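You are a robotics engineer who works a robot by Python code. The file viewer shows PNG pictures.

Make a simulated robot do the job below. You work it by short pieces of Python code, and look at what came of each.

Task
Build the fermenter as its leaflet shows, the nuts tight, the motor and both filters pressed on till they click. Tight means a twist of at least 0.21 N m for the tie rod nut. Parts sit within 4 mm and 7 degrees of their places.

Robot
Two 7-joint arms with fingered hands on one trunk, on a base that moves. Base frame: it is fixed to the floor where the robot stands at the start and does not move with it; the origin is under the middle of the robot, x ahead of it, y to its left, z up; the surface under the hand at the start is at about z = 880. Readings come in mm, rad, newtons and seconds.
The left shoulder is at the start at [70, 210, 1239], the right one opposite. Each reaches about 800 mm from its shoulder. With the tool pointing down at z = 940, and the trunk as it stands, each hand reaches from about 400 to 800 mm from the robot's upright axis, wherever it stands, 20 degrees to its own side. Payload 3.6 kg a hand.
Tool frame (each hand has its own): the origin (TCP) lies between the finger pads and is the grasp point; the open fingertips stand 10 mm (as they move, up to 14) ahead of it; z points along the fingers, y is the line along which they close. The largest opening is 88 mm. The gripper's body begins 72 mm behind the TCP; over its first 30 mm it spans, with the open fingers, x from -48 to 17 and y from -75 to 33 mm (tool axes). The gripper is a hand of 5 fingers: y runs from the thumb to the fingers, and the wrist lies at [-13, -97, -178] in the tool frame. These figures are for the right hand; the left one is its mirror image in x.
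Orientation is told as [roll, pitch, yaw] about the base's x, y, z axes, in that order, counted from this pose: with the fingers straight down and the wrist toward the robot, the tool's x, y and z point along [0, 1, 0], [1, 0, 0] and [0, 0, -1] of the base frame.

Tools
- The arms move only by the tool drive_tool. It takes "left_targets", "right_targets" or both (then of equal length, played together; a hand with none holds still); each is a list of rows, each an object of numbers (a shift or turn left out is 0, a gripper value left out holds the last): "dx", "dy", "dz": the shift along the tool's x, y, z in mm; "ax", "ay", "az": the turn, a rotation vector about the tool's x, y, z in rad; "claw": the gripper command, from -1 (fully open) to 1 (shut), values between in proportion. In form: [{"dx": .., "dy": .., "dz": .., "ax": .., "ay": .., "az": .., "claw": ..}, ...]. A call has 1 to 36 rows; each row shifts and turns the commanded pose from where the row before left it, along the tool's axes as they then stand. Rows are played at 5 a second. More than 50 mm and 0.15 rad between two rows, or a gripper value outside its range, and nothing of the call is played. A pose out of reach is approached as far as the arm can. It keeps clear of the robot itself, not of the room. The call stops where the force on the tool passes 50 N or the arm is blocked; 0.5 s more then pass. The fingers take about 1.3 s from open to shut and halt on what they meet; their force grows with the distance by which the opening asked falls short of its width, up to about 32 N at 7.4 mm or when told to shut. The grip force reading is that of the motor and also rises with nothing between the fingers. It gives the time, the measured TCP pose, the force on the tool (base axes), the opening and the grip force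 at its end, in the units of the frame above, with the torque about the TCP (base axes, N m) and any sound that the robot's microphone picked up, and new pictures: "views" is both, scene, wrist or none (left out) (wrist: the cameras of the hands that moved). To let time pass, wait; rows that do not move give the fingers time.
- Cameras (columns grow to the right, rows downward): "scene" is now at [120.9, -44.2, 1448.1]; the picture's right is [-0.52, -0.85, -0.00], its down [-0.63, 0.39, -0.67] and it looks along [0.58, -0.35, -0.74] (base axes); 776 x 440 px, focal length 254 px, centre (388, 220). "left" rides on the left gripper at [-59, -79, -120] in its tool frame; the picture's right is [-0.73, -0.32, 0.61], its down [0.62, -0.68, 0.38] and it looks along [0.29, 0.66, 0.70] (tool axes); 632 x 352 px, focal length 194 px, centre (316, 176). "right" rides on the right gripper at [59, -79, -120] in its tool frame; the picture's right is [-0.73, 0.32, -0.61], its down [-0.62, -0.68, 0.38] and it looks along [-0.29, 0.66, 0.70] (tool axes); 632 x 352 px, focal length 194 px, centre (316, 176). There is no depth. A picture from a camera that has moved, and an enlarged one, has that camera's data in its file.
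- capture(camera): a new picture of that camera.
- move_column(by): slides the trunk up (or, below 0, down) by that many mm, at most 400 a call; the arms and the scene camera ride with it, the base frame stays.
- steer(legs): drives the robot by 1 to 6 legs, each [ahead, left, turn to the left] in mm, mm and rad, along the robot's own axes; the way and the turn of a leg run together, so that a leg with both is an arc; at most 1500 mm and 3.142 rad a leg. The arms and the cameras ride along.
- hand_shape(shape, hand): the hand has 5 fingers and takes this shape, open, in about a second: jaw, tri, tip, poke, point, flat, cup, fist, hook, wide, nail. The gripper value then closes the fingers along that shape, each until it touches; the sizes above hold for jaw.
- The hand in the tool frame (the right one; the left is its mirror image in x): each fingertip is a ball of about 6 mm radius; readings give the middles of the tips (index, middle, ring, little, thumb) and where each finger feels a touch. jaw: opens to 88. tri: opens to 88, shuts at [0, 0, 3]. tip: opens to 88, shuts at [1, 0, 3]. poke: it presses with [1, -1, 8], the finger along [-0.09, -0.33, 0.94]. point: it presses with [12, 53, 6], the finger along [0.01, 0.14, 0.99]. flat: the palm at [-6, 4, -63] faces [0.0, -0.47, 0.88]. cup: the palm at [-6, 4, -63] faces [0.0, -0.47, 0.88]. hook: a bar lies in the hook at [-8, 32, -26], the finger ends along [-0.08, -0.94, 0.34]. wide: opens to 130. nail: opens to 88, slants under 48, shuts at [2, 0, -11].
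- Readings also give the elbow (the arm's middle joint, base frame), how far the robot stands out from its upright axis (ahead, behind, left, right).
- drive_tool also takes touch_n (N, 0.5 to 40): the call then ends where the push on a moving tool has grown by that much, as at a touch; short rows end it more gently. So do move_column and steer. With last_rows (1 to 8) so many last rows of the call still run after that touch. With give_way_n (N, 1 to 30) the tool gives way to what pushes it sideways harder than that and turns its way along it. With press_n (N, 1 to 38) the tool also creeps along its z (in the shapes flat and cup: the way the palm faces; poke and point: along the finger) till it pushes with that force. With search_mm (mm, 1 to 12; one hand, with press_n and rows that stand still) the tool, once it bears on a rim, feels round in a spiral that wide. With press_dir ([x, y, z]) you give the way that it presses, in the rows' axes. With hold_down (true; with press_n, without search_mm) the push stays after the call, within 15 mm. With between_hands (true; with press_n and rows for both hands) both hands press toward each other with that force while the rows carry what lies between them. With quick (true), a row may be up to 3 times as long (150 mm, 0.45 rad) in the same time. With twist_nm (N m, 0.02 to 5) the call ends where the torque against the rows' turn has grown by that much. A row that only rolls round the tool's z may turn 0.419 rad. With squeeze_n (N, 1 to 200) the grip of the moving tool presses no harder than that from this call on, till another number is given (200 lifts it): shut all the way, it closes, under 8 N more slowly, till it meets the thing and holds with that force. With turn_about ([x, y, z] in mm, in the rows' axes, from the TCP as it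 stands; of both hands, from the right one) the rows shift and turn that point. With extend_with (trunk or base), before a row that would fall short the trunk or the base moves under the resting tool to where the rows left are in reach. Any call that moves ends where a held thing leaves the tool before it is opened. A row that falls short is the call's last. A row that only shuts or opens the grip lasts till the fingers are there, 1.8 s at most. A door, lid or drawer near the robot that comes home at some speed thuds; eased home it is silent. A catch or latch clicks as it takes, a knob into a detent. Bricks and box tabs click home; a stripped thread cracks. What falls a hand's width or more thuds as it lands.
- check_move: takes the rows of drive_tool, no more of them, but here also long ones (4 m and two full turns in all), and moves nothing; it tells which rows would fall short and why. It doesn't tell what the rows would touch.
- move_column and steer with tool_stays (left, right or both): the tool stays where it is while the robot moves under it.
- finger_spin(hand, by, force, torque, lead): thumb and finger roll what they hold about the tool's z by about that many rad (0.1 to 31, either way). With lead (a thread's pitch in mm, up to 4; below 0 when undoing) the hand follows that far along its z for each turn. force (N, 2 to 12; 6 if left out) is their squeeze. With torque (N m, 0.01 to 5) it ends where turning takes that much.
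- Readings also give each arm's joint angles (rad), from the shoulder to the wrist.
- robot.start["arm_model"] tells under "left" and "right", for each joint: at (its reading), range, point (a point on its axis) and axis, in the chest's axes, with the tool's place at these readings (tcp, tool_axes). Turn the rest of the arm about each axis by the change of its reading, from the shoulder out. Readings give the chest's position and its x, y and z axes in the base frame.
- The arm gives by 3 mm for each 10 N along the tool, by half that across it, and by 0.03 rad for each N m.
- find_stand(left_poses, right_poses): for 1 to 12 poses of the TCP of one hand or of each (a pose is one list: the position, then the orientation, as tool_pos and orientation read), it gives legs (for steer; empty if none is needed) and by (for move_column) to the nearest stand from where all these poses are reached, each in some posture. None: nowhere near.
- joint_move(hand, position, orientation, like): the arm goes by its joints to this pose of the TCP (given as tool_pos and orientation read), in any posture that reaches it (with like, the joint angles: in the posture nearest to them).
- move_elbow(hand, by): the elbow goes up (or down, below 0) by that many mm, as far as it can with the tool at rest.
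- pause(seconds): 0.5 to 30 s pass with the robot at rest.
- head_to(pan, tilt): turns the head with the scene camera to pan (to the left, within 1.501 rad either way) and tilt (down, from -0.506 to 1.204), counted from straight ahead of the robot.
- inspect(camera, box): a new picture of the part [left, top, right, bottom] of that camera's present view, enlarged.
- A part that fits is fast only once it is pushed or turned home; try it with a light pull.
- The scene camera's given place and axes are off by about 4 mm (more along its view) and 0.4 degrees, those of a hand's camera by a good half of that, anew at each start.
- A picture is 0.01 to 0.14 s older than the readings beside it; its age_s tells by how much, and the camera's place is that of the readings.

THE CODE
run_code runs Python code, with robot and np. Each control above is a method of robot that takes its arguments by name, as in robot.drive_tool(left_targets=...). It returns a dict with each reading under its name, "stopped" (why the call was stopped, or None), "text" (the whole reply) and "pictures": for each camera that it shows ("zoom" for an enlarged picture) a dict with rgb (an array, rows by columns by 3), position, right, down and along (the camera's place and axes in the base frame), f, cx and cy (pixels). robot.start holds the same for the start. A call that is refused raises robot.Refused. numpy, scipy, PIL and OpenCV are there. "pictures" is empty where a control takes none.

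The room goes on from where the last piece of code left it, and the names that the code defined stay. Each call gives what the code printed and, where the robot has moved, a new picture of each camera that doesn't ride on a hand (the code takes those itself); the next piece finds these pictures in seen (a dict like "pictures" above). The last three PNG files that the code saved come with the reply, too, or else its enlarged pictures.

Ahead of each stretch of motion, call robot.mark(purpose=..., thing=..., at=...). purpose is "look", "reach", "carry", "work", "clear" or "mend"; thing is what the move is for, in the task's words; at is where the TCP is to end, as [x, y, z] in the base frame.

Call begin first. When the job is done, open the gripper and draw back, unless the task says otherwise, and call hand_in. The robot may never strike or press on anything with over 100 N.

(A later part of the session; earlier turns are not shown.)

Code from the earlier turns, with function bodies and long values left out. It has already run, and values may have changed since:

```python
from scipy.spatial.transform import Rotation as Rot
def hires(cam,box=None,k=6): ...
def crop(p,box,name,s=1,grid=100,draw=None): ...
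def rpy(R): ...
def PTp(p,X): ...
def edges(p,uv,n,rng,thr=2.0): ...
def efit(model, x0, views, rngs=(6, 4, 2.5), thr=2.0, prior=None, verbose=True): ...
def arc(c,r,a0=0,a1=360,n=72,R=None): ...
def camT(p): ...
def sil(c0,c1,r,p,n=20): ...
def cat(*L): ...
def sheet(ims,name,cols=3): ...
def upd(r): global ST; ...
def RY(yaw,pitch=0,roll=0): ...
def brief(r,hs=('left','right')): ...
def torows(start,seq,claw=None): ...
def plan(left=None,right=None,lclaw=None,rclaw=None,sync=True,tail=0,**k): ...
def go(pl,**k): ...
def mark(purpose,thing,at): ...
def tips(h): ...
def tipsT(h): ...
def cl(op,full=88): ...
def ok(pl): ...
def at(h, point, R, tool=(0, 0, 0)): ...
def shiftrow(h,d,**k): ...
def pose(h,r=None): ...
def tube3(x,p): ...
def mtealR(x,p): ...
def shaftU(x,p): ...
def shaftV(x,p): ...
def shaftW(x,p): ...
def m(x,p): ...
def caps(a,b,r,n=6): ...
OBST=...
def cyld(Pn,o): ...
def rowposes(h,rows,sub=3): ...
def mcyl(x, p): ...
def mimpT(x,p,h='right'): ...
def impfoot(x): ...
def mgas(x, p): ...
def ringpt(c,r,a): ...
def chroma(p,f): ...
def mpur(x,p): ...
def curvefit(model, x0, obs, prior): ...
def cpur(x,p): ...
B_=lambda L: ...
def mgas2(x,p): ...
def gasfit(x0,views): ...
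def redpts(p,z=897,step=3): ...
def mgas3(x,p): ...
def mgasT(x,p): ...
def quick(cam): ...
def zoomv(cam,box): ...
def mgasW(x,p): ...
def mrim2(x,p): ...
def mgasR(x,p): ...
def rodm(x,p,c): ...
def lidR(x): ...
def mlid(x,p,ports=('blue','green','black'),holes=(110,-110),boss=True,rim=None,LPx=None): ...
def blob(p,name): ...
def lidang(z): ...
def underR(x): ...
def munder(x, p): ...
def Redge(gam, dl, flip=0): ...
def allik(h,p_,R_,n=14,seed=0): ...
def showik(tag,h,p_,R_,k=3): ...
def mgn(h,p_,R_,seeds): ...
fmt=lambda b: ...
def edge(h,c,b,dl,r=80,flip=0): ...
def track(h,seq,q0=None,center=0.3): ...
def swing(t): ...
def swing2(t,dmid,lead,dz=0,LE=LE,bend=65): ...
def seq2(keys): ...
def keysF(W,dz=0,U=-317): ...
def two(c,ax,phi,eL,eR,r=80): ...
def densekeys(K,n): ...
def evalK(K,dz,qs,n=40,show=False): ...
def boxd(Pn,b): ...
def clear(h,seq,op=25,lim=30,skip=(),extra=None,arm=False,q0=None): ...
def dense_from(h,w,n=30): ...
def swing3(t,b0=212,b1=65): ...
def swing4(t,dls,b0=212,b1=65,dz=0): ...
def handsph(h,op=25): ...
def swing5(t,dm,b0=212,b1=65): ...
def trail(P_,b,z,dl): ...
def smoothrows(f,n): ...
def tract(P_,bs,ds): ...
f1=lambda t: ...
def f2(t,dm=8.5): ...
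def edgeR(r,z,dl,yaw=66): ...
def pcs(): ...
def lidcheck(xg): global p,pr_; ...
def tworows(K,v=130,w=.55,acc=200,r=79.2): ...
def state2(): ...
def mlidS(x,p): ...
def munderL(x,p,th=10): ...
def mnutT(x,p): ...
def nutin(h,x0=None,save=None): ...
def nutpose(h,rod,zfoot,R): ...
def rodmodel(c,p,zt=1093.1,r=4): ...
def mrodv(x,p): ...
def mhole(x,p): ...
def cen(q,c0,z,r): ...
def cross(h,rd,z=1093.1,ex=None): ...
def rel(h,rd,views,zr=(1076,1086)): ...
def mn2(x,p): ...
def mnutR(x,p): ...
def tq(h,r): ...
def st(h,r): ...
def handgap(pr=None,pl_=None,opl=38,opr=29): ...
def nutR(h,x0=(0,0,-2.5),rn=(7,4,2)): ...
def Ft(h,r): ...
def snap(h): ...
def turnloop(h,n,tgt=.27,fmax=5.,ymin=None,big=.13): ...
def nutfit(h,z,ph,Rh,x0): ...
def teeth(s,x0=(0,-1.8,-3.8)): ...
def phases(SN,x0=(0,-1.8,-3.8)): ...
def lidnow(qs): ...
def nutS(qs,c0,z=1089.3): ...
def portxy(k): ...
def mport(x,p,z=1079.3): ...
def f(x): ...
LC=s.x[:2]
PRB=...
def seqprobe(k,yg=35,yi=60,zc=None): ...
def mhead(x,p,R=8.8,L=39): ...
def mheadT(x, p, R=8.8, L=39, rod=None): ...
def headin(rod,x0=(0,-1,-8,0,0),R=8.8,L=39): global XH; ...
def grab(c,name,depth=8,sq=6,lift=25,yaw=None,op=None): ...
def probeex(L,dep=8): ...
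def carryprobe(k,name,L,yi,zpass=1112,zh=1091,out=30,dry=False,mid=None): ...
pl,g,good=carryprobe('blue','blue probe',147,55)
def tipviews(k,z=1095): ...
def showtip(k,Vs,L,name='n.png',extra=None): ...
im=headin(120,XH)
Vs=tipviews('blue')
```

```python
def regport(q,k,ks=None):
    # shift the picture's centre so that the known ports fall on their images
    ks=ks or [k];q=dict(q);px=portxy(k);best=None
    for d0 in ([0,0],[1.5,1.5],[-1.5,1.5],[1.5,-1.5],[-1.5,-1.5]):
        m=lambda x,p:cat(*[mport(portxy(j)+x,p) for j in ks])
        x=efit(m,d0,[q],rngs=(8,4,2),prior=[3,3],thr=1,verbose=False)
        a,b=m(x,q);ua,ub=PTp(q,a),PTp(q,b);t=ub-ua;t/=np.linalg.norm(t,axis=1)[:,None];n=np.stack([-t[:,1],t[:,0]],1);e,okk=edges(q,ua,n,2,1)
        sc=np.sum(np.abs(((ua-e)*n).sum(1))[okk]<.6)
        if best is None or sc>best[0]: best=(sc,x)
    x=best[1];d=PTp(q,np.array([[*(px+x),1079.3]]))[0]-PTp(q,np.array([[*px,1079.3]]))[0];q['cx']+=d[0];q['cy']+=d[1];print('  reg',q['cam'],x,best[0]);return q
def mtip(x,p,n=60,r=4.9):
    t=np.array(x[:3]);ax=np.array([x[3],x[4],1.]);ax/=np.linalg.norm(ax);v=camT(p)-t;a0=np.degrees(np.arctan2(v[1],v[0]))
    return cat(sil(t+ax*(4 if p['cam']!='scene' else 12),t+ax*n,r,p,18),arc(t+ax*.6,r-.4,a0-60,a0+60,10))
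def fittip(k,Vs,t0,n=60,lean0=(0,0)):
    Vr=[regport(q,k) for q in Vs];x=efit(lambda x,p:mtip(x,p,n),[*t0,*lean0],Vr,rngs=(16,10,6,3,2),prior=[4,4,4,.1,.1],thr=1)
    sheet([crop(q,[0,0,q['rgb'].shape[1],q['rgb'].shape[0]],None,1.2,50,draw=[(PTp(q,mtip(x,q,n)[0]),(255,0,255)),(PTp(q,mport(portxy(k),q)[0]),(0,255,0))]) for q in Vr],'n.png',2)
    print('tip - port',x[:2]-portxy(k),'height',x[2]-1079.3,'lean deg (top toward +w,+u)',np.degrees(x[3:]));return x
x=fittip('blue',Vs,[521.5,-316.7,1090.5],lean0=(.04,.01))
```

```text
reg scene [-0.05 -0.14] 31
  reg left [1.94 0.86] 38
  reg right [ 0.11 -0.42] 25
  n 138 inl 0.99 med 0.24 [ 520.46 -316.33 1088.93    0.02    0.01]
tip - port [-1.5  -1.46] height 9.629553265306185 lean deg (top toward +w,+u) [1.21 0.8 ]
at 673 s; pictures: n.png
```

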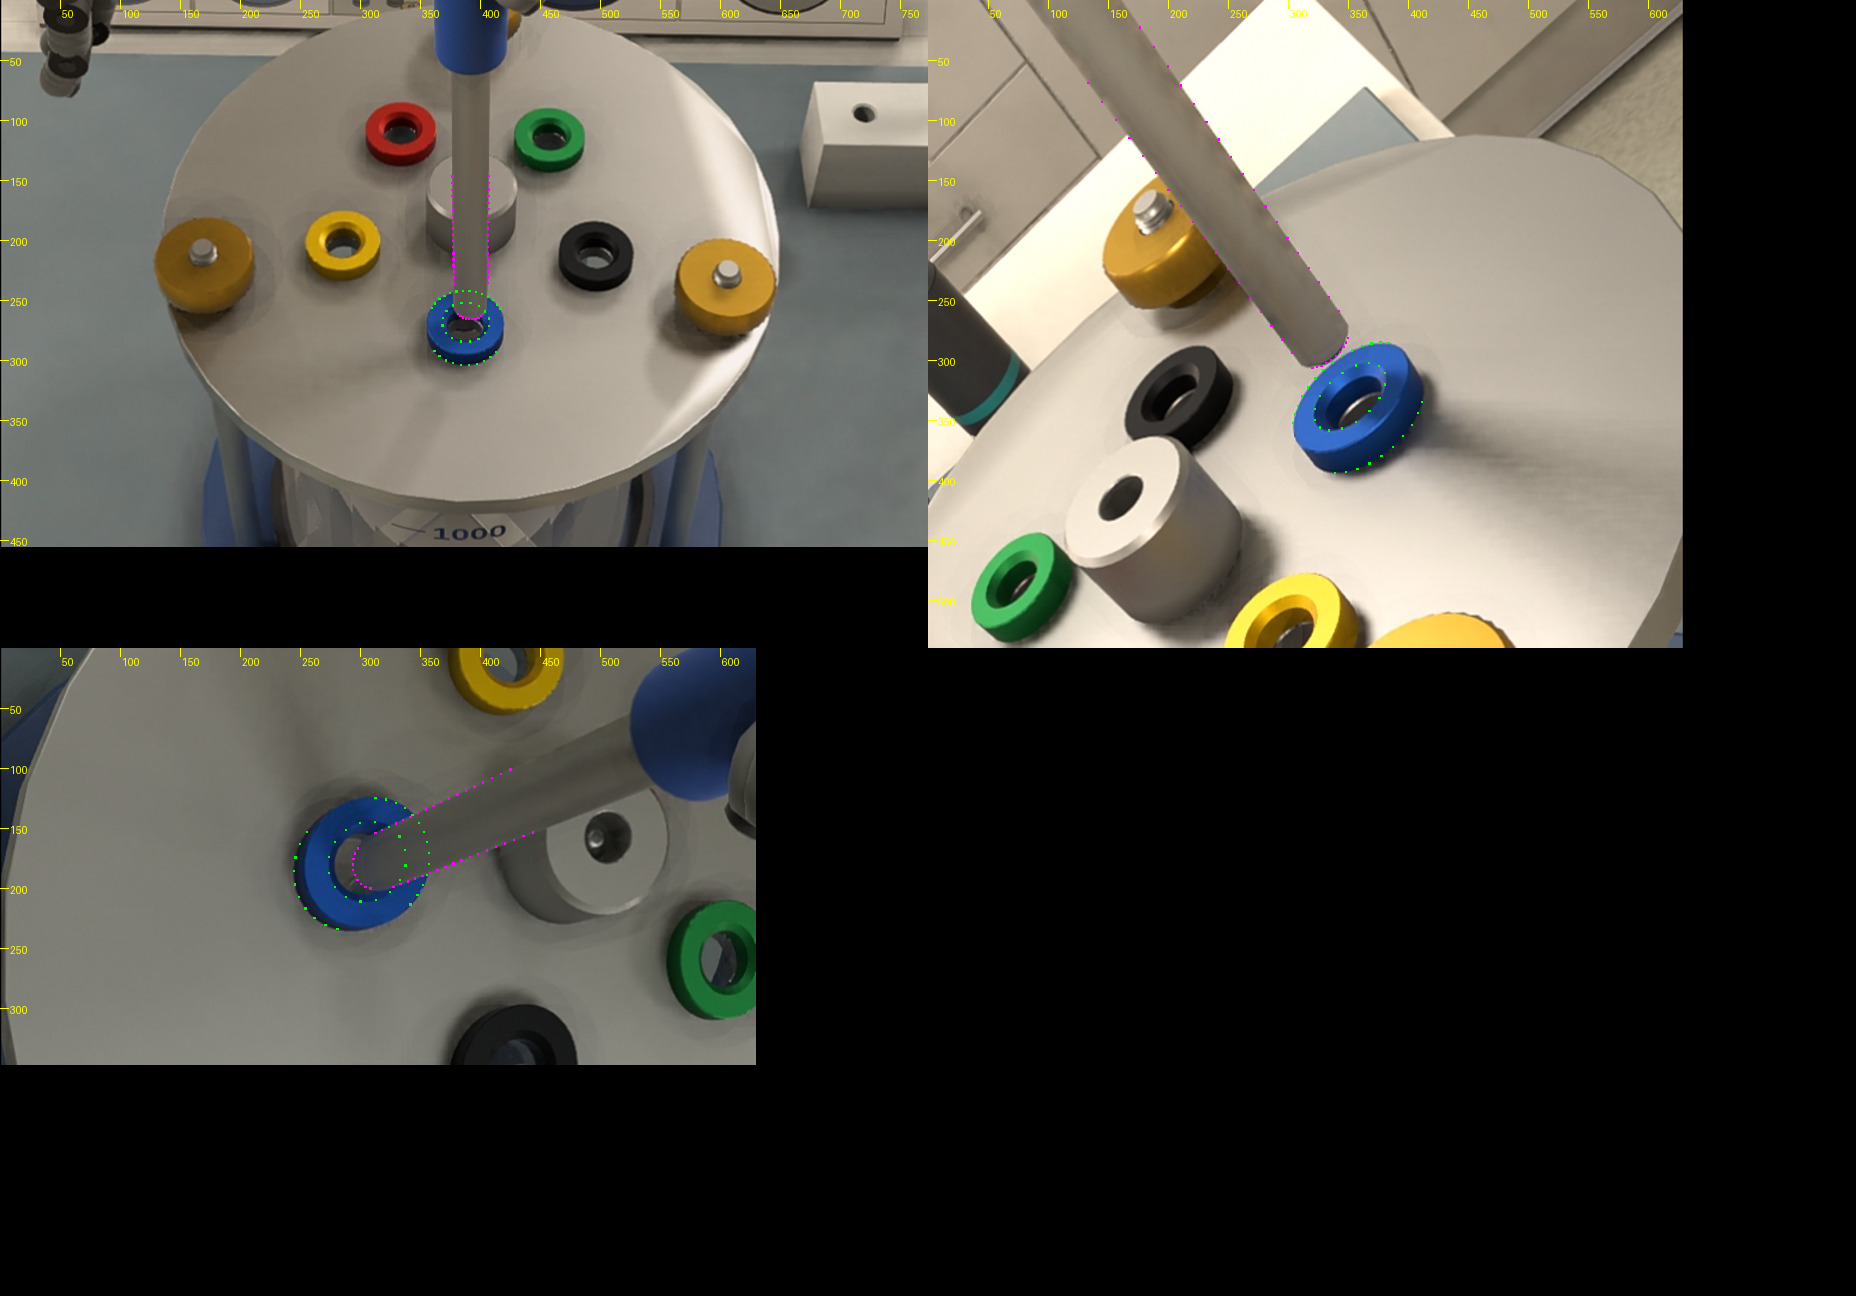

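```python
def insert(k,name,x,Lrod,touch=2.,over=4):
    p0,R0=pose('right');d=portxy(k)-x[:2];hgt=x[2]-1079.3;Ltot=p0[2]-x[2];back=-x[3:]*Ltot
    pts=[np.array([*(d*.6),-1.5]),np.array([*d,-4.]),np.array([*d,-(hgt-1)]),np.array([*d,-(hgt+3)]),np.array([*d,-(hgt+7)])]
    n=max(2,int((Lrod-14)/12))
    for i in range(1,n+1): pts.append(np.array([*(d+back*i/n),-(hgt+7+(Lrod-14)*i/n)]))
    for j in range(1,7): pts.append(pts[4+n]-[0,0,(7+over)*j/6])
    rows=torows((p0,R0),[(p0+q,R0) for q in pts])
    mark('carry',name,p0+pts[-1]+[0,0,over])
    r=upd(robot.drive_tool(right_targets=rows,touch_n=touch));brief(r,['right']);print('rows',len(rows),'went',p0[2]-pose('right')[0][2],'expected',hgt+Lrod);return r
r=insert('blue','blue probe',x,111)
def seatviews(k,name='n.png'):
    px=portxy(k);ims=[]
    for cam,(a,b) in (('scene',(64,45)),('left',(60,55))):
        q=quick(cam);u,v=PTp(q,np.array([[*px,1095]]))[0];q=hires(cam,[u-a,v-b,u+a,v+b]);ims.append(crop(q,[0,0,q['rgb'].shape[1],q['rgb'].shape[0]],None,1.2,50))
    sheet(ims,name,2)
seatviews('blue')
```

```text
t 674.7 stopped: stopped in row 6 (right hand): the force on the tool changed by as much as was asked; the commanded pose now lies on the row's line, as far along as the tool got
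  right [ 526.72 -313.69 1222.59] [ 0.13  0.12 54.78] F [ 0.06 -0.19 -0.5 ] M [-0.01  0.03 -0.02] w 9.3 gf 5.7 q [ 1.64  0.63 -1.38  2.08  1.41 -1.19  0.56]
  > right_touch: [[6.4, 7.8, 3.9], [-4.9, 5.7, 3.7], -, -, [-1.2, -8.7, 1.6]]
  > right joints allow a turn about the tool's z of: [2.269, -1.571]
  > stopped in row 6 (right hand): the force on the tool changed by as much as was asked; the commanded pose now lies on the row's line, as far along as the tool got
rows 19 went 9.639425568705065 expected 120.62955326530619
at 675 s; pictures: scene, n.png
```

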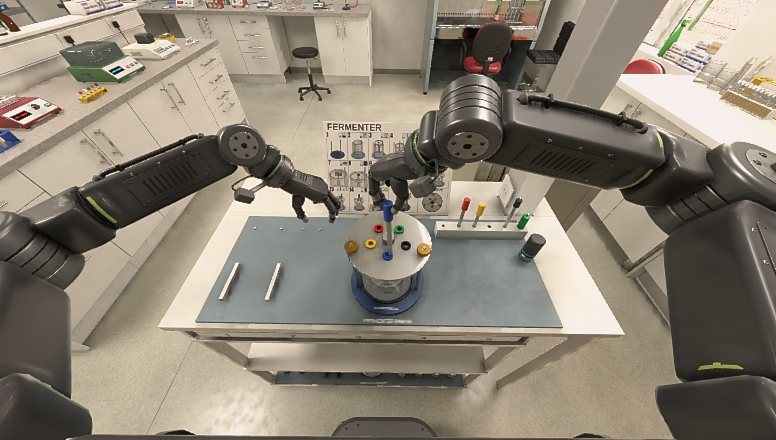

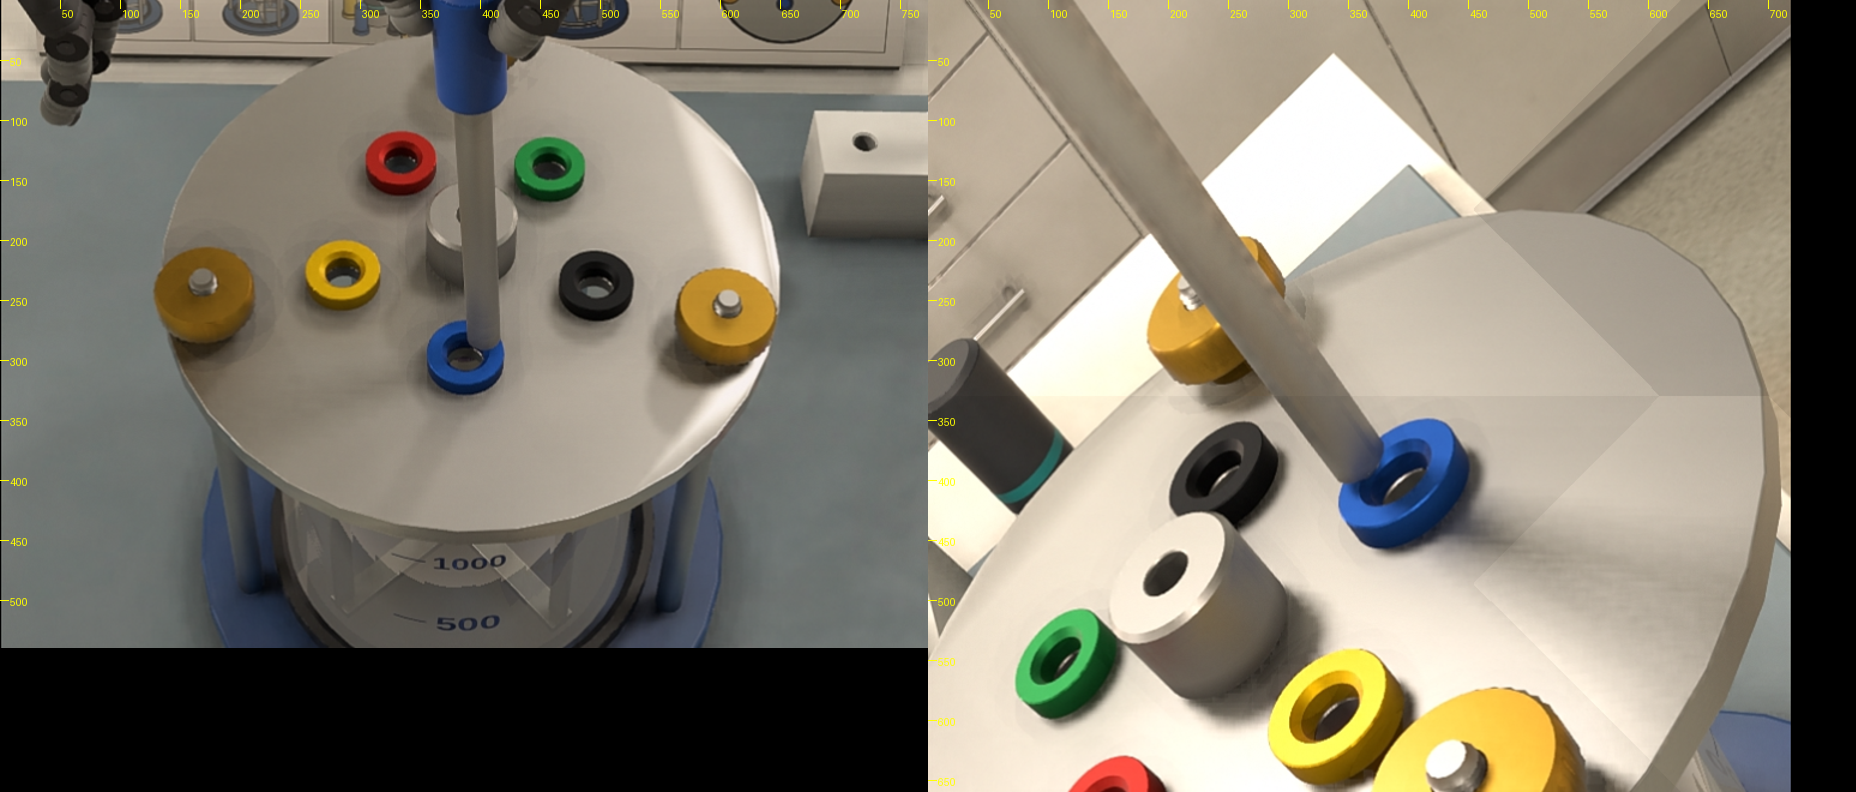

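```python
im=headin(120,XH);im.save('m.png');Vs=tipviews('blue',1090)
x=fittip('blue',Vs,[523.5,-320.5,1080.5],lean0=(.02,.04))
```

```text
n 84 inl 0.95 med 0.22 [ 1.25 -0.83 -9.22  0.04 -0.03]
 lean deg [ 2.27 -1.53] [[8.7, 9.0, 4.1], [-6.4, 9.5, 4.1], [-0.8, -12.8, 1.8]]
  reg scene [-0.02 -0.09] 34
  reg left [2.37 0.76] 37
  reg right [0.12 0.12] 28
  n 136 inl 0.99 med 0.23 [ 525.58 -320.53 1080.99    0.01    0.05]
tip - port [ 3.63 -5.65] height 1.6906226555279318 lean deg (top toward +w,+u) [0.63 2.83]
at 675 s; pictures: m.png, n.png
```

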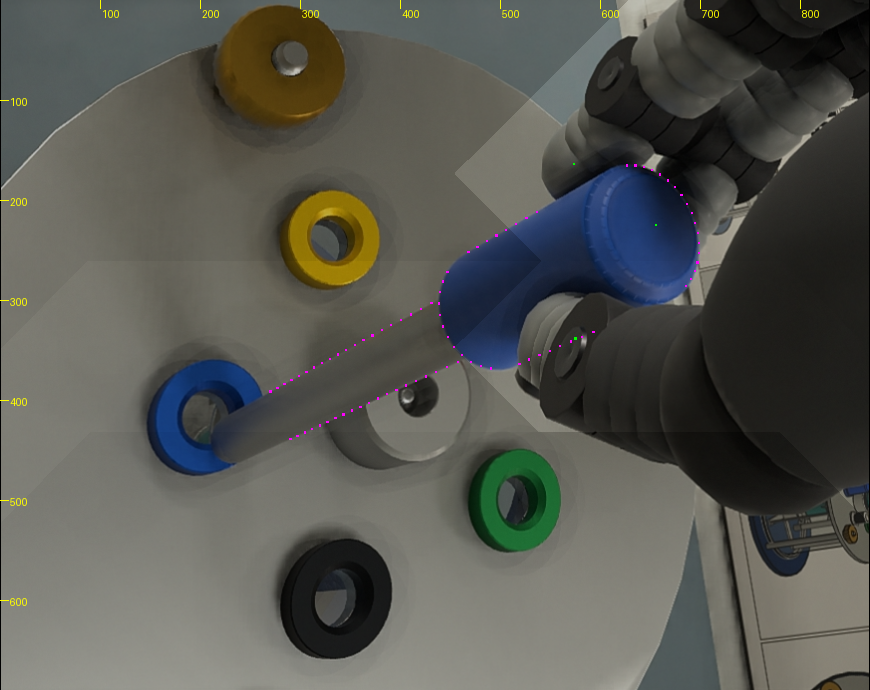

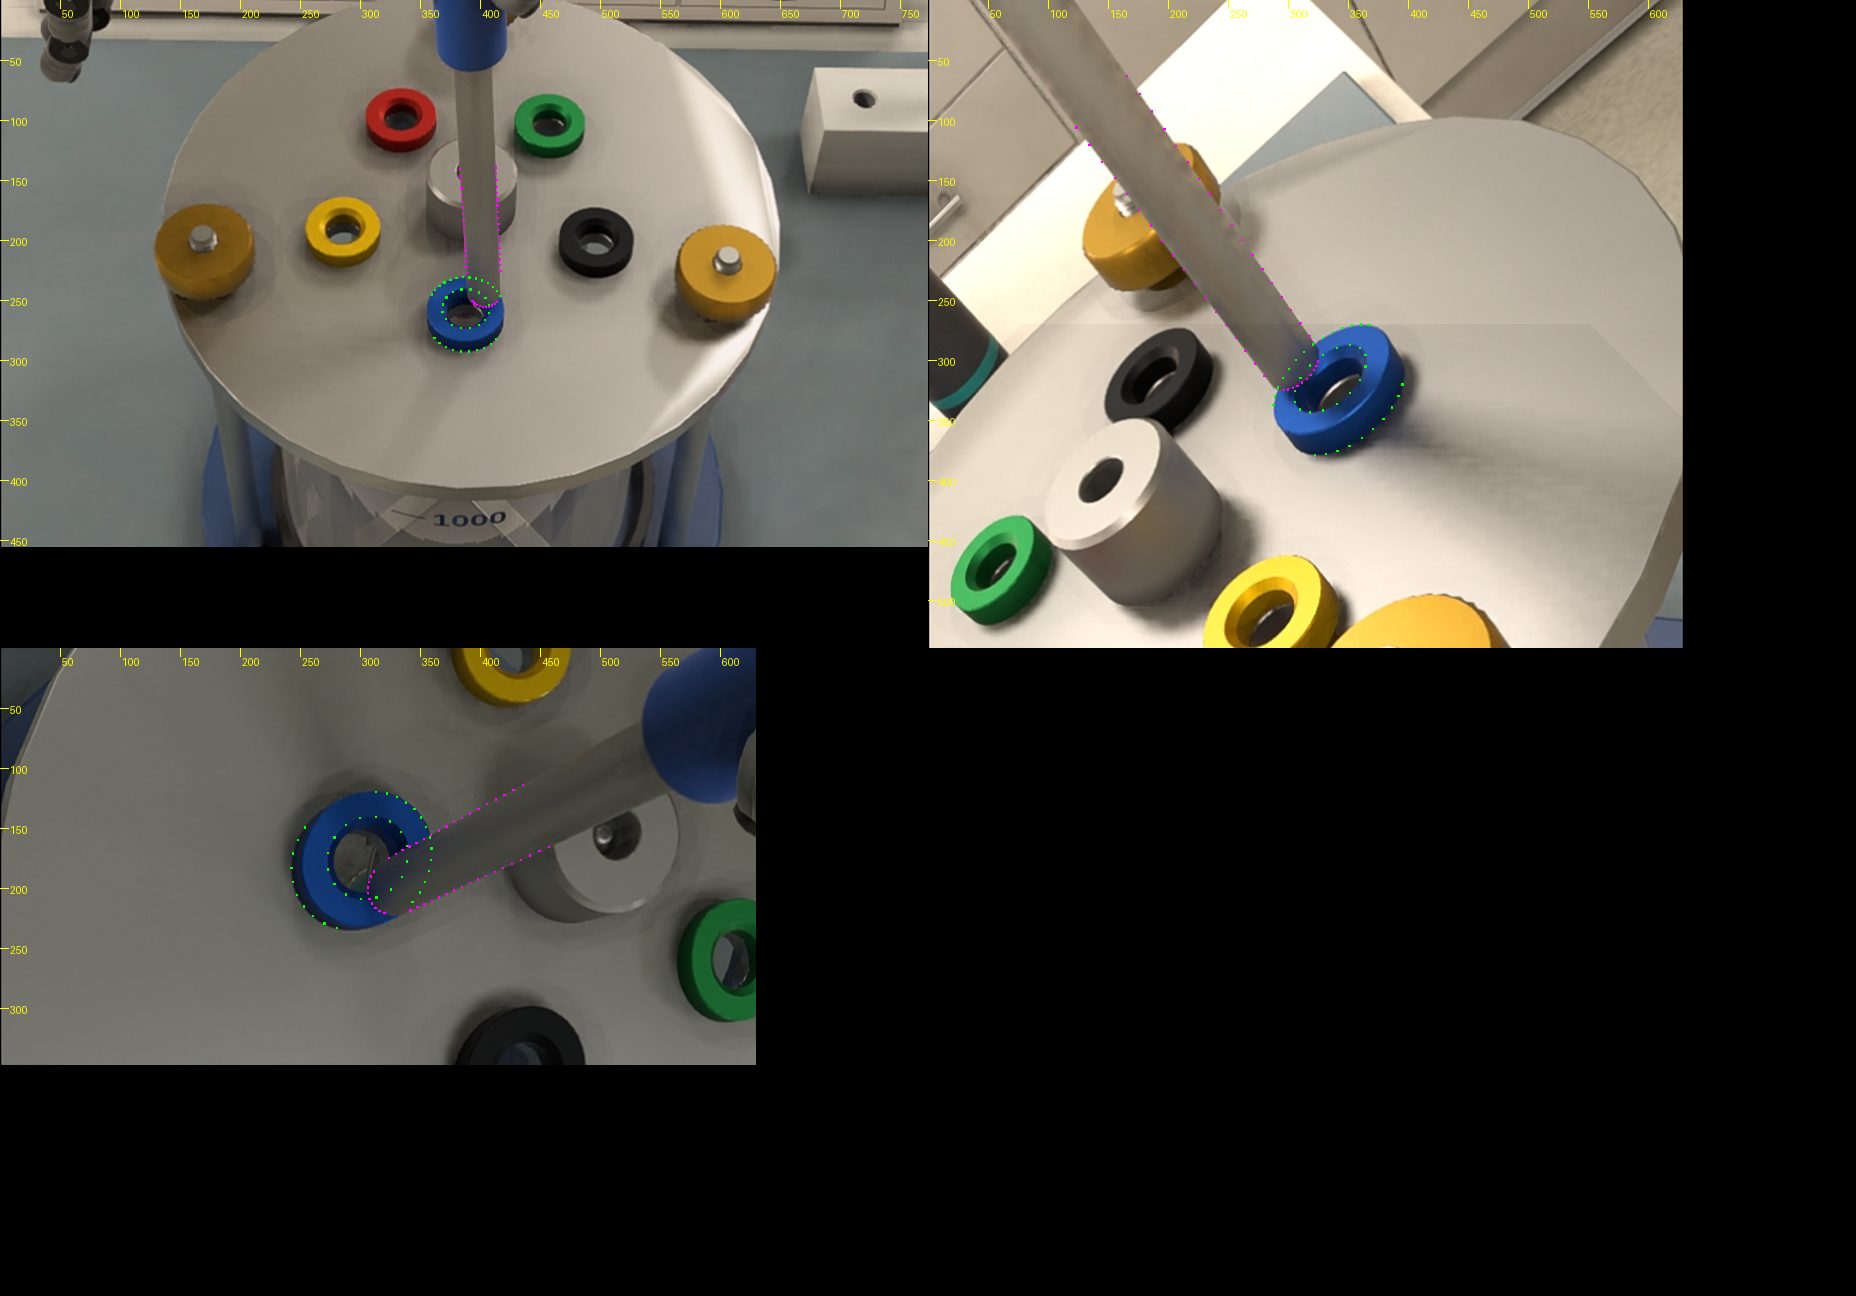

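```python
d=portxy('blue')-x[:2]
mark('mend','blue probe',pose('right')[0]+[*d,0])
rows=[shiftrow('right',[*(d*f),z]) for f,z in ((.1,.8),(.25,.2),(.3,0),(.25,0),(.1,0))]
r=upd(robot.drive_tool(right_targets=rows));brief(r,['right'])
Vs=tipviews('blue',1090);x=fittip('blue',Vs,[*portxy('blue'),1082],lean0=x[3:])
```

```text
t 676.2 stopped: None
  right [ 521.04 -307.43 1222.63] [ 0.09  0.05 54.75] F [-0.12  0.07 -1.2 ] M [0.01 0.01 0.01] w 8.3 gf 6.0 q [ 1.64  0.62 -1.38  2.09  1.4  -1.19  0.58]
  > right_touch: [[6.5, 6.6, 4.1], [-4.6, 6.1, 2.6], -, -, [0.2, -9.1, 3.0]]
  > right joints allow a turn about the tool's z of: [2.094, -1.571]
  reg scene [-0.06 -0.1 ] 33
  reg left [1.07 1.74] 30
  reg right [-0.62 -0.18] 27
  n 135 inl 0.98 med 0.25 [ 521.48 -312.19 1082.11   -0.      0.04]
tip - port [-0.47  2.68] height 2.807186284311456 lean deg (top toward +w,+u) [-0.05  2.04]
at 676 s; pictures: scene, n.png
```

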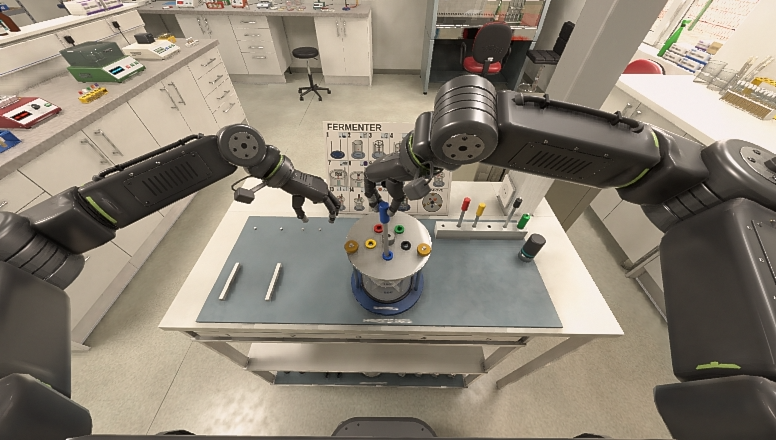

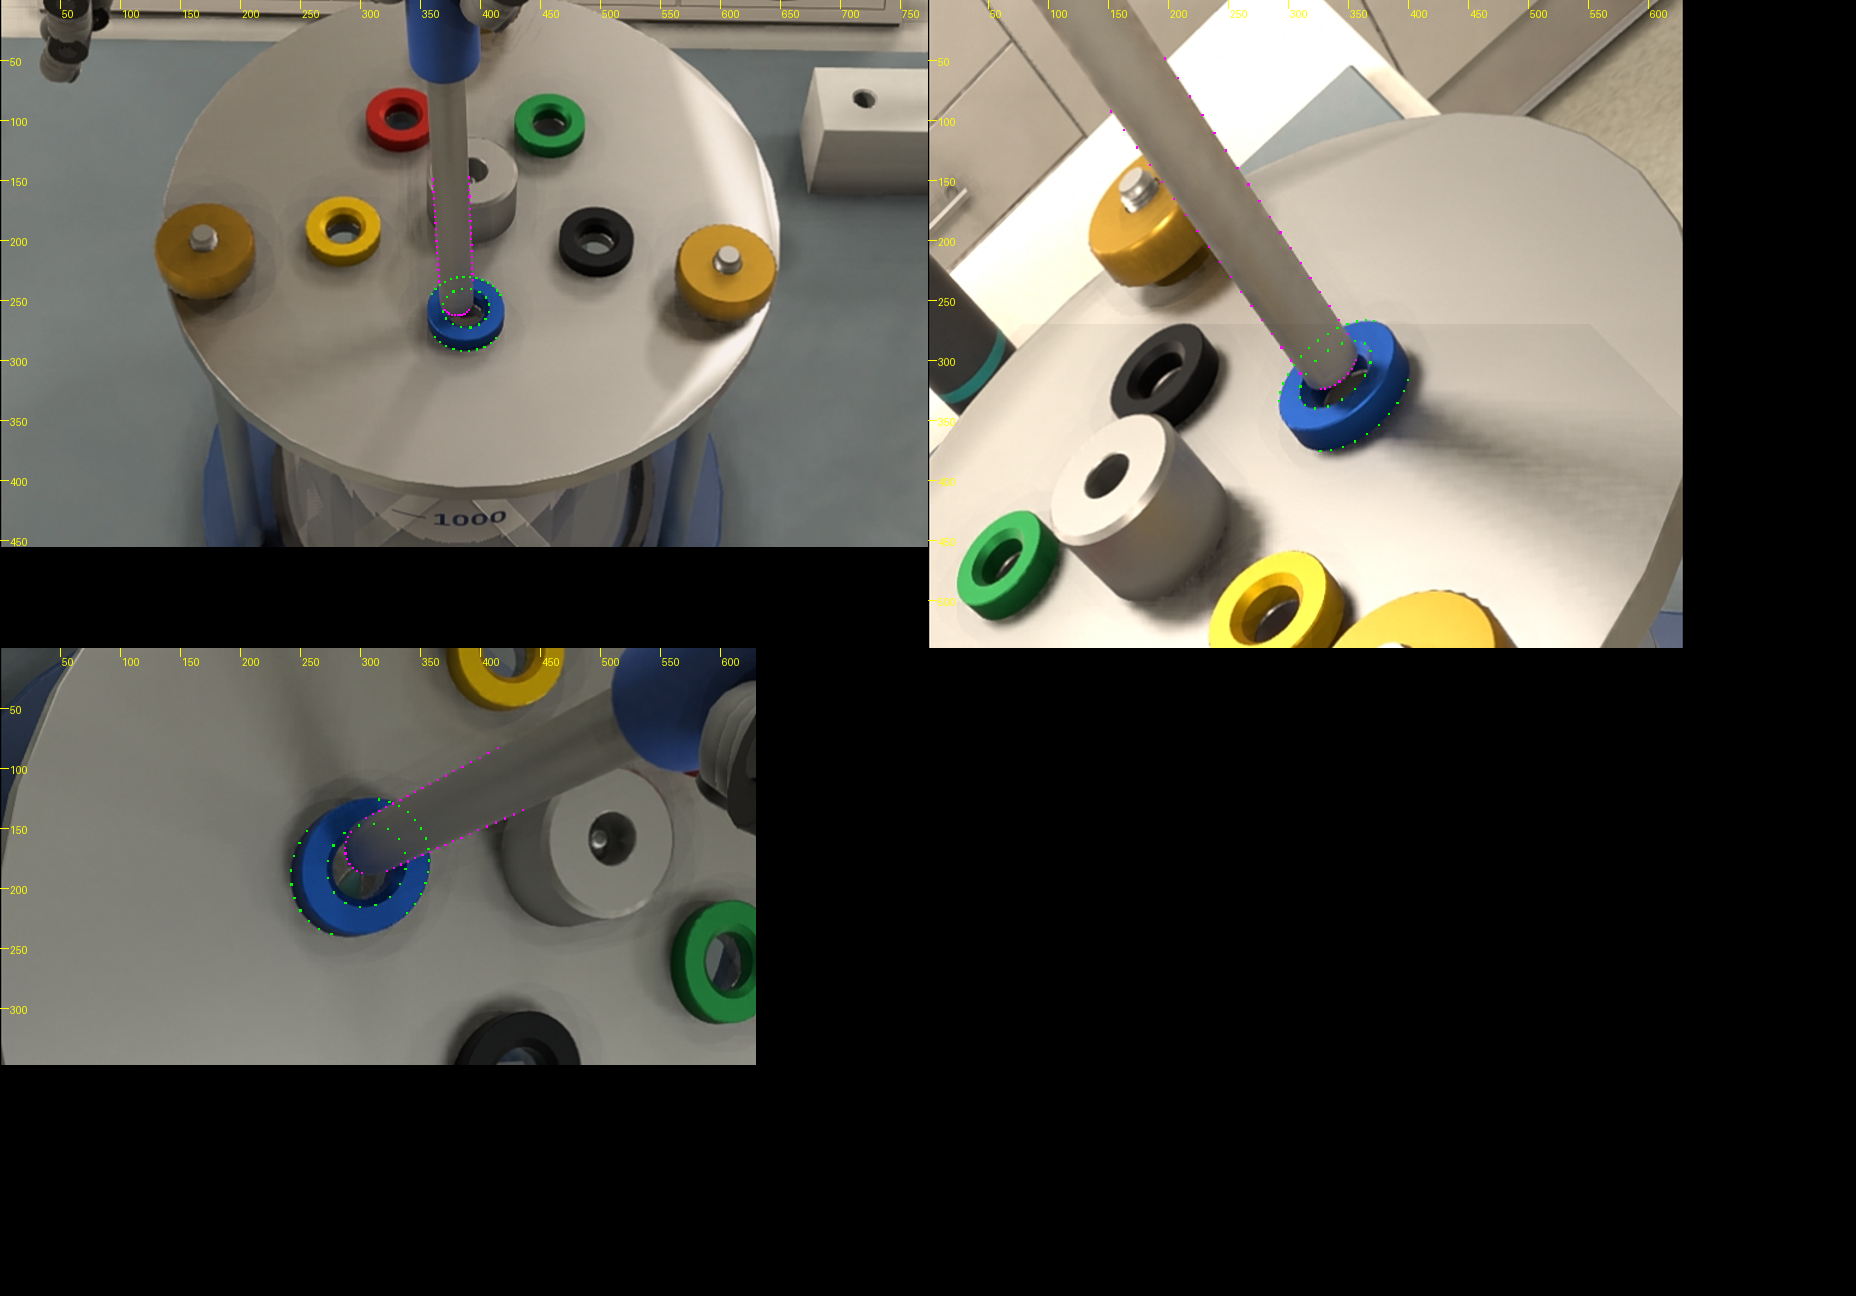

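```python
d=portxy('blue')-x[:2]
rows=[shiftrow('right',[*(d*f),z]) for f,z in ((.2,-.2),(.35,-.4),(.3,-.4),(.15,-.2))]
r=upd(robot.drive_tool(right_targets=rows));brief(r,['right'])
Vs=tipviews('blue',1090);x=fittip('blue',Vs,[*portxy('blue'),1081],lean0=x[3:])
```

```text
t 677.2 stopped: None
  right [ 521.42 -310.64 1222.58] [ 0.11 -0.07 54.76] F [-0.59  0.25 -0.1 ] M [-0.02  0.   -0.02] w 8.3 gf 6.2 q [ 1.64  0.63 -1.38  2.1   1.4  -1.19  0.58]
  > right_touch: [[6.0, 6.7, 3.7], [-5.1, 6.1, 2.8], -, -, [0.2, -8.8, 3.1]]
  > right joints allow a turn about the tool's z of: [2.269, -1.571]
  reg scene [-0.08 -0.08] 34
  reg left [1.   1.69] 34
  reg right [-0.05 -0.03] 22
  n 131 inl 0.99 med 0.25 [ 521.88 -315.14 1080.08   -0.      0.03]
tip - port [-0.07 -0.26] height 0.7763128586343555 lean deg (top toward +w,+u) [-0.2   1.83]
at 677 s; pictures: scene, n.png
```

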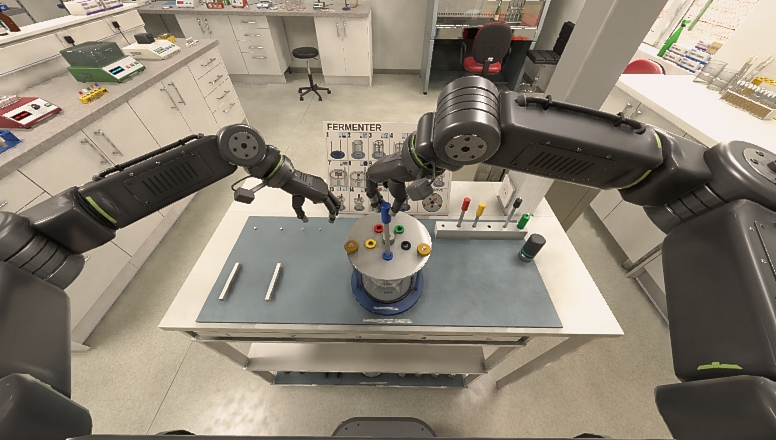

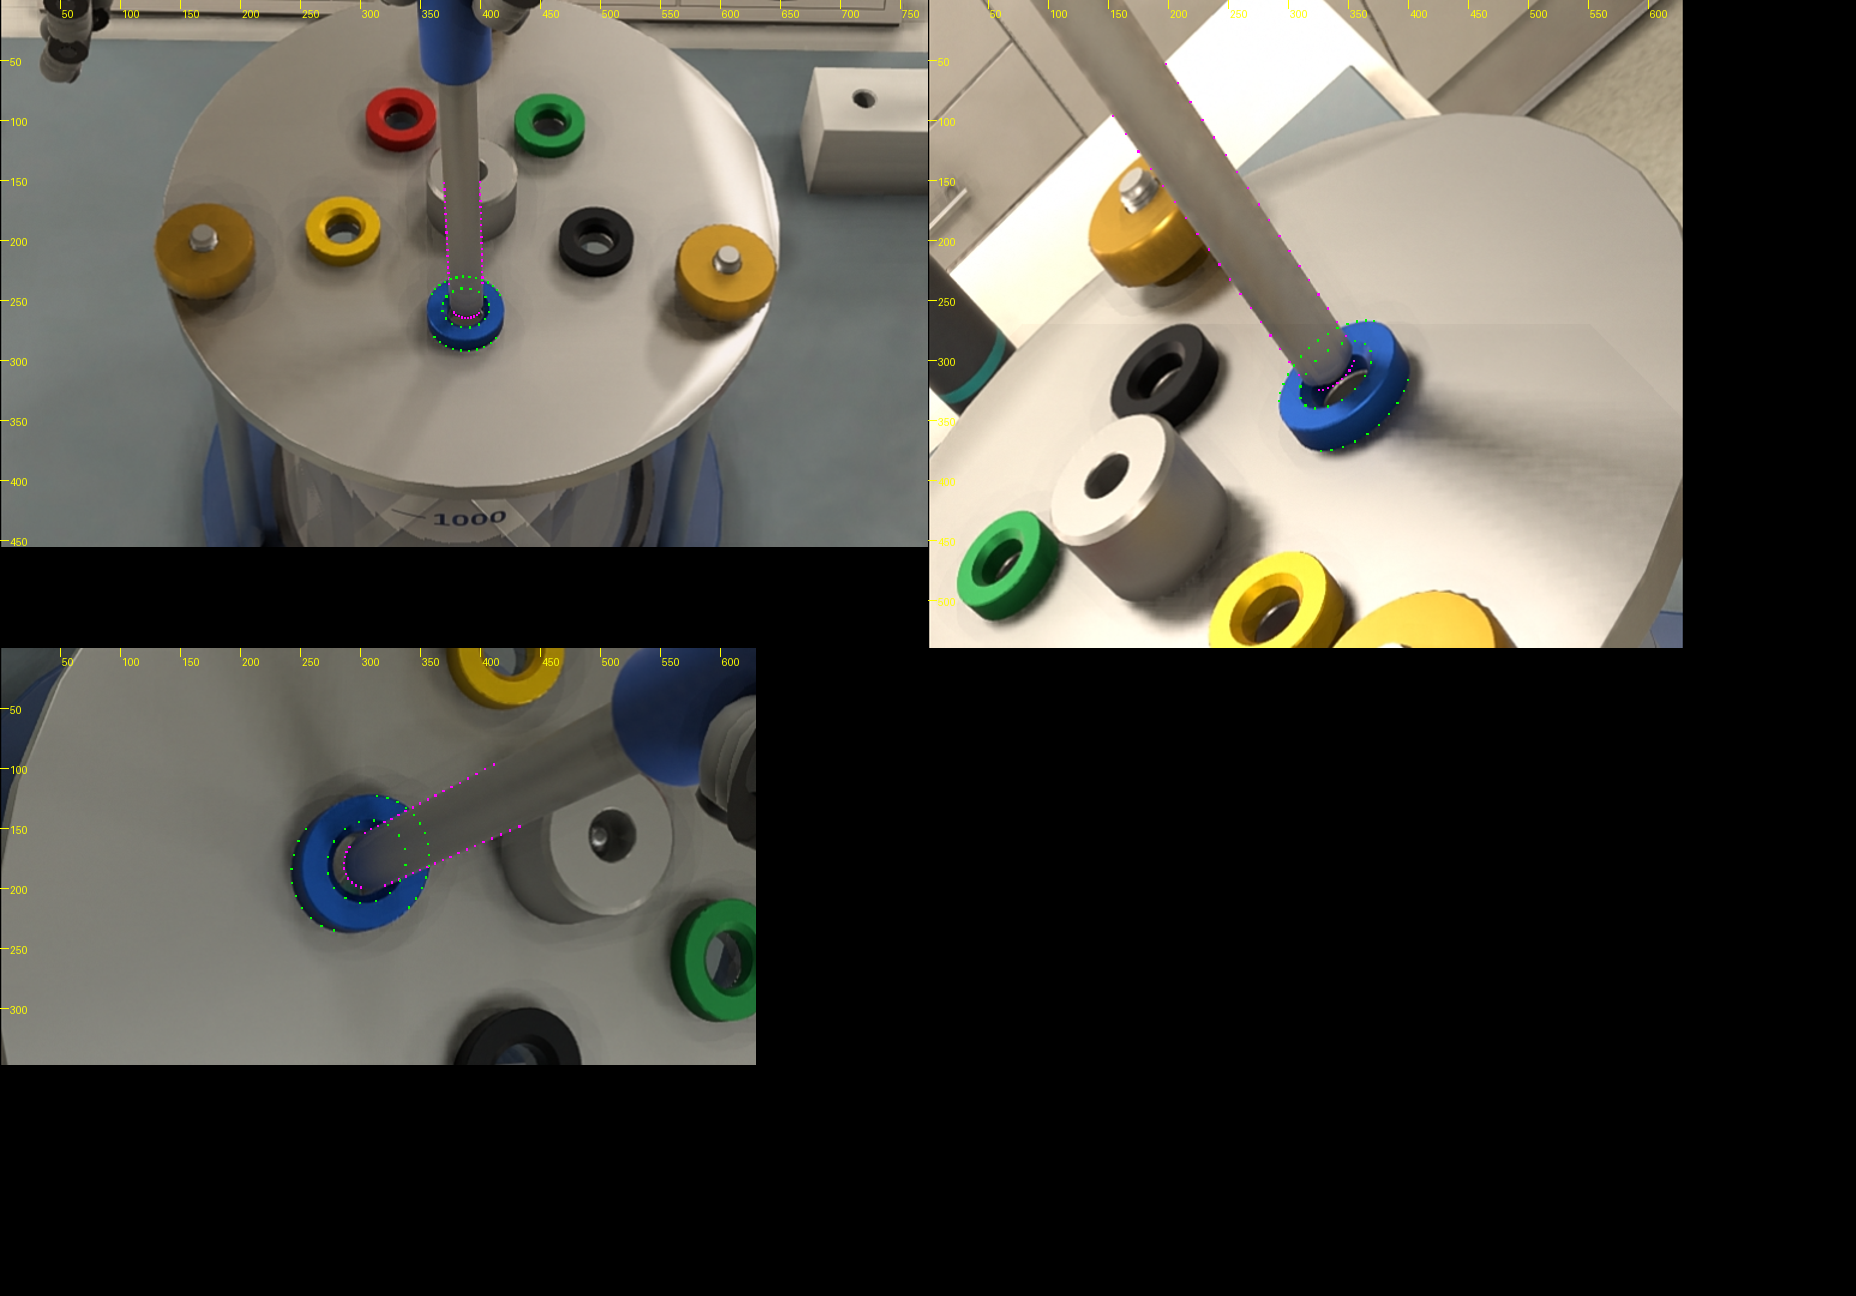

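```python
def insert(k,name,x,Lrod,touch=2.,over=4,entered=False):
    p0,R0=pose('right');d=portxy(k)-x[:2];hgt=x[2]-1079.3;Ltot=p0[2]-x[2];back=-x[3:]*Ltot
    if entered: pts=[];z0=0;rest=Lrod+hgt
    else:
        pts=[np.array([*(d*.7),-min(.6,hgt/3)])]+[np.array([*d,-z]) for z in np.arange(max(hgt-1.5,1.),hgt+7.1,1.4)];z0=-pts[-1][2];rest=Lrod+hgt-z0
    steps=[3,5]+[(rest-8-7)/max(1,int((rest-15)/12))]*max(1,int((rest-15)/12));z=z0
    for s_ in steps:
        z+=s_;pts.append(np.array([*(d+back*min(1,(z-z0)/(rest*.7))),-z]))
    e=pts[-1].copy()
    for j in range(1,8): pts.append(e-[0,0,(7+over)*j/7])
    rows=torows((p0,R0),[(p0+q,R0) for q in pts])
    mark('carry',name,p0+pts[-1]+[0,0,over])
    r=upd(robot.drive_tool(right_targets=rows,touch_n=touch));brief(r,['right']);print('rows',len(rows),'went',p0[2]-pose('right')[0][2],'expected',hgt+Lrod);return r
x[2]=1080.9
r=insert('blue','blue probe',x,111);seatviews('blue')
```

```text
t 684.3 stopped: stopped in row 22 (right hand): the force on the tool changed by as much as was asked; the commanded pose now lies on the row's line, as far along as the tool got
  right [ 523.51 -315.3  1111.51] [ 0.06  0.02 54.72] F [0.58 0.17 1.  ] M [-0.01  0.01  0.  ] w 8.4 gf 5.8 q [ 1.42  0.66 -1.52  2.13  1.1  -1.04  0.61]
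  > right_touch: [[6.2, 6.1, 3.9], [-4.5, 5.8, 3.0], -, -, [0.0, -8.7, 2.8]]
  > right joints allow a turn about the tool's z of: [2.618, -2.094]
  > stopped in row 22 (right hand): the force on the tool changed by as much as was asked; the commanded pose now lies on the row's line, as far along as the tool got
rows 23 went 111.06936418109944 expected 112.60000000000014
at 684 s; pictures: scene, n.png
```

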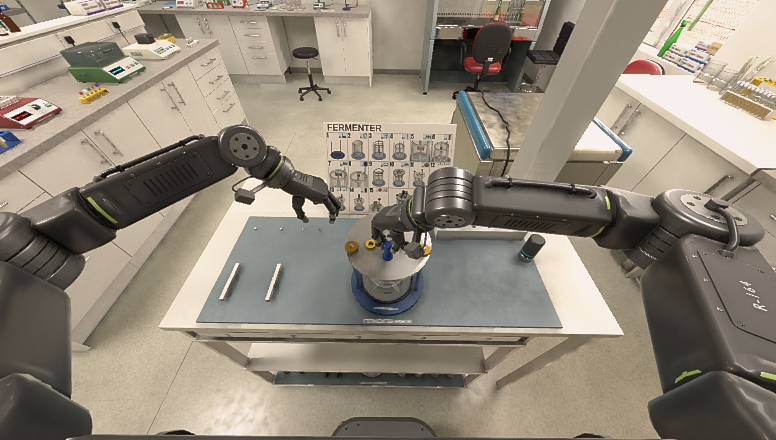

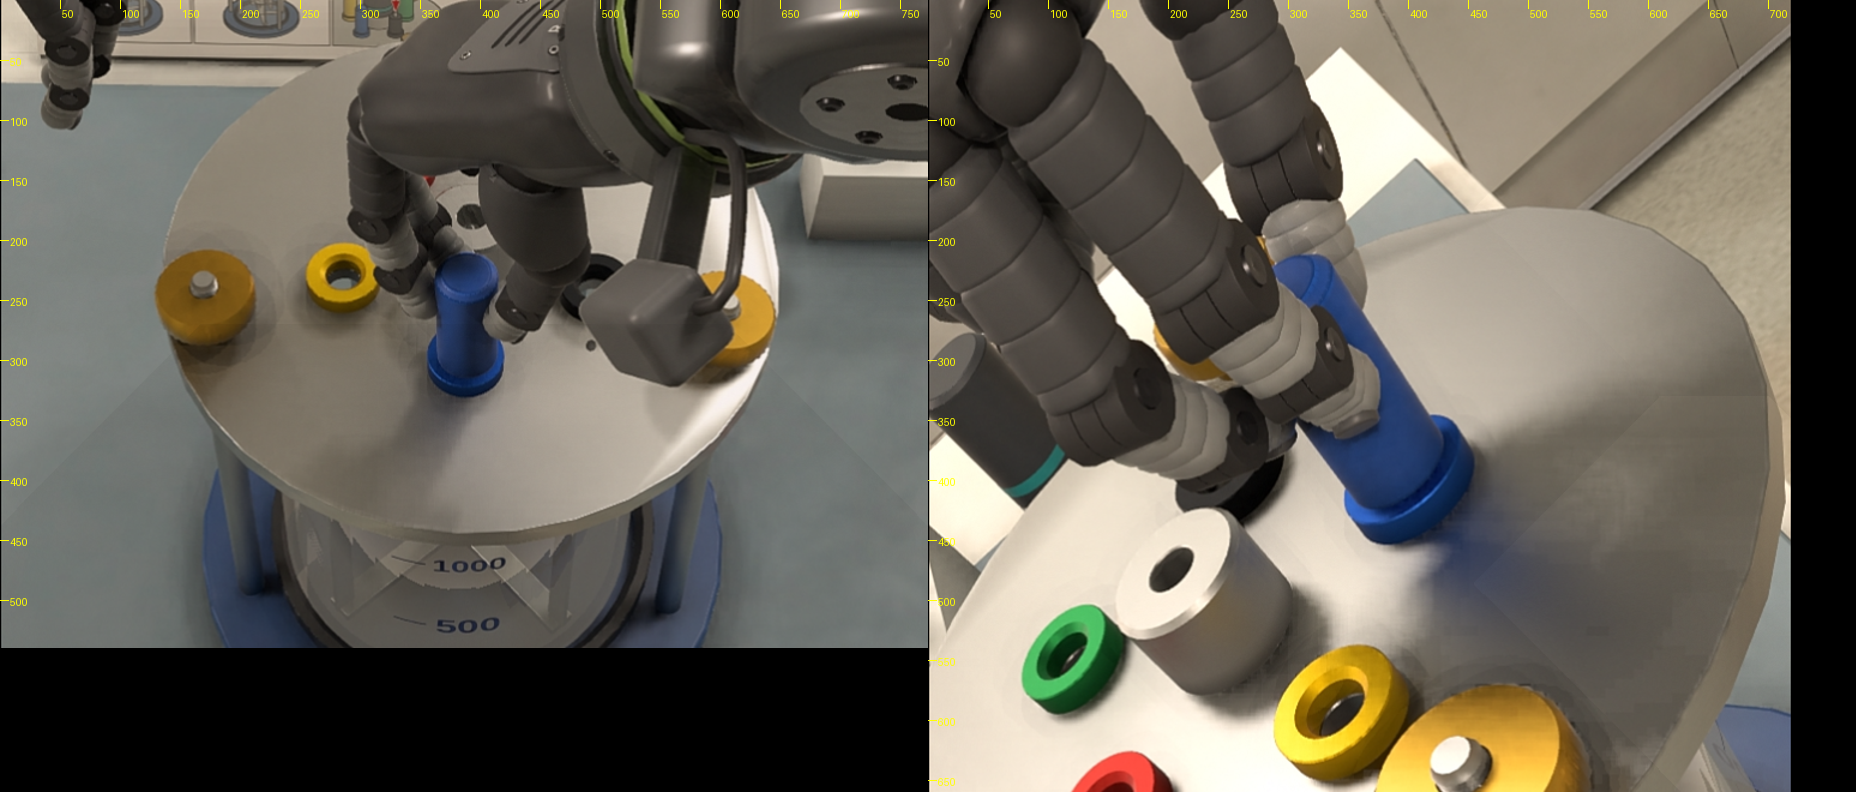

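```python
def tonext(prev,k,name,yg=35,op=31,up=30,hov=13,R=8.8,L=39,zt=None,ztop=1121):
    OBST['h'+prev]=(*portxy(prev),9 if prev!='green' else 11,1073,ztop)
    p0,R0=pose('right');xy,z_=PRB[k];zt=z_ if zt is None else zt
    g=(np.array([xy[0]-1.5,xy[1],zt+2+hov]),RY(yg));y0=np.degrees(rpy(R0))[2]
    w=[(p0+[0,0,up],R0,14),(np.array([660,(p0[1]+xy[1])/2-20,max(p0[2]+up+5,1125)]),RY((y0+yg)/2),50),(g[0]+[0,0,max(38,1085-g[0][2])],g[1],22),g]
    pl=plan(right=w,rclaw=cl(op),v=220,w=.6,acc=450);pl['right_targets']=[dict(claw=cl(op))]+pl['right_targets']
    good=ok(pl);clear('right',pl,op,14,arm=True)
    return pl,g,good
def seehead(k,R=8.8,L=39,zt=None):
    xy,z_=PRB[k];zt=z_ if zt is None else zt
    q=hires('right',[222,160,362,300]);m=lambda x,p:mhead(x,p,R,L);x=efit(m,[xy[0]-2,xy[1],zt+2],[q],rngs=(16,8,4,2),prior=[3,3,2],thr=1)
    qs=quick('scene');u,v=PTp(qs,np.array([[*LC,1090.]]))[0];qs=hires('scene',[u-64,v-45,u+64,v+45])
    sheet([crop(q,[0,0,840,840],None,.8,draw=[(PTp(q,m(x,q)[0]),(255,0,255)),(PTp(q,tipsT('right')),(0,255,0))]),crop(qs,[0,0,774,540],None,1)],'n.png',2);return x
pl,g,good=tonext('blue','yellow','yellow probe')
if good:
    mark('reach','yellow probe',g[0]-[0,0,21]);r=go(pl);xh=seehead('yellow')
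```

```text
right clear {'yellow': (9.1, 26, [-8.0, 22.0, 3.0]), 'boss': (10.5, 0, [-8.0, 22.0, 3.0]), 'hblue': (4.0, 0, [0.0, -22.0, 2.0])} of 27 ik err 0 margin 0.39
t 689.1 stopped: None
  right [ 733.53 -582.65 1039.52] [ 0.1  -0.02 35.43] F [-0.36 -0.21  0.8 ] M [0.02 0.06 0.  ] w 29.1 gf 0.1 q [ 1.28  0.82 -1.42  1.2   1.6  -0.81 -0.32]
  > right joints allow a turn about the tool's z of: [2.269, -0.698]
  n 55 inl 1.00 med 0.24 [ 732.88 -584.36 1028.53]
at 689 s; pictures: scene, n.png
```

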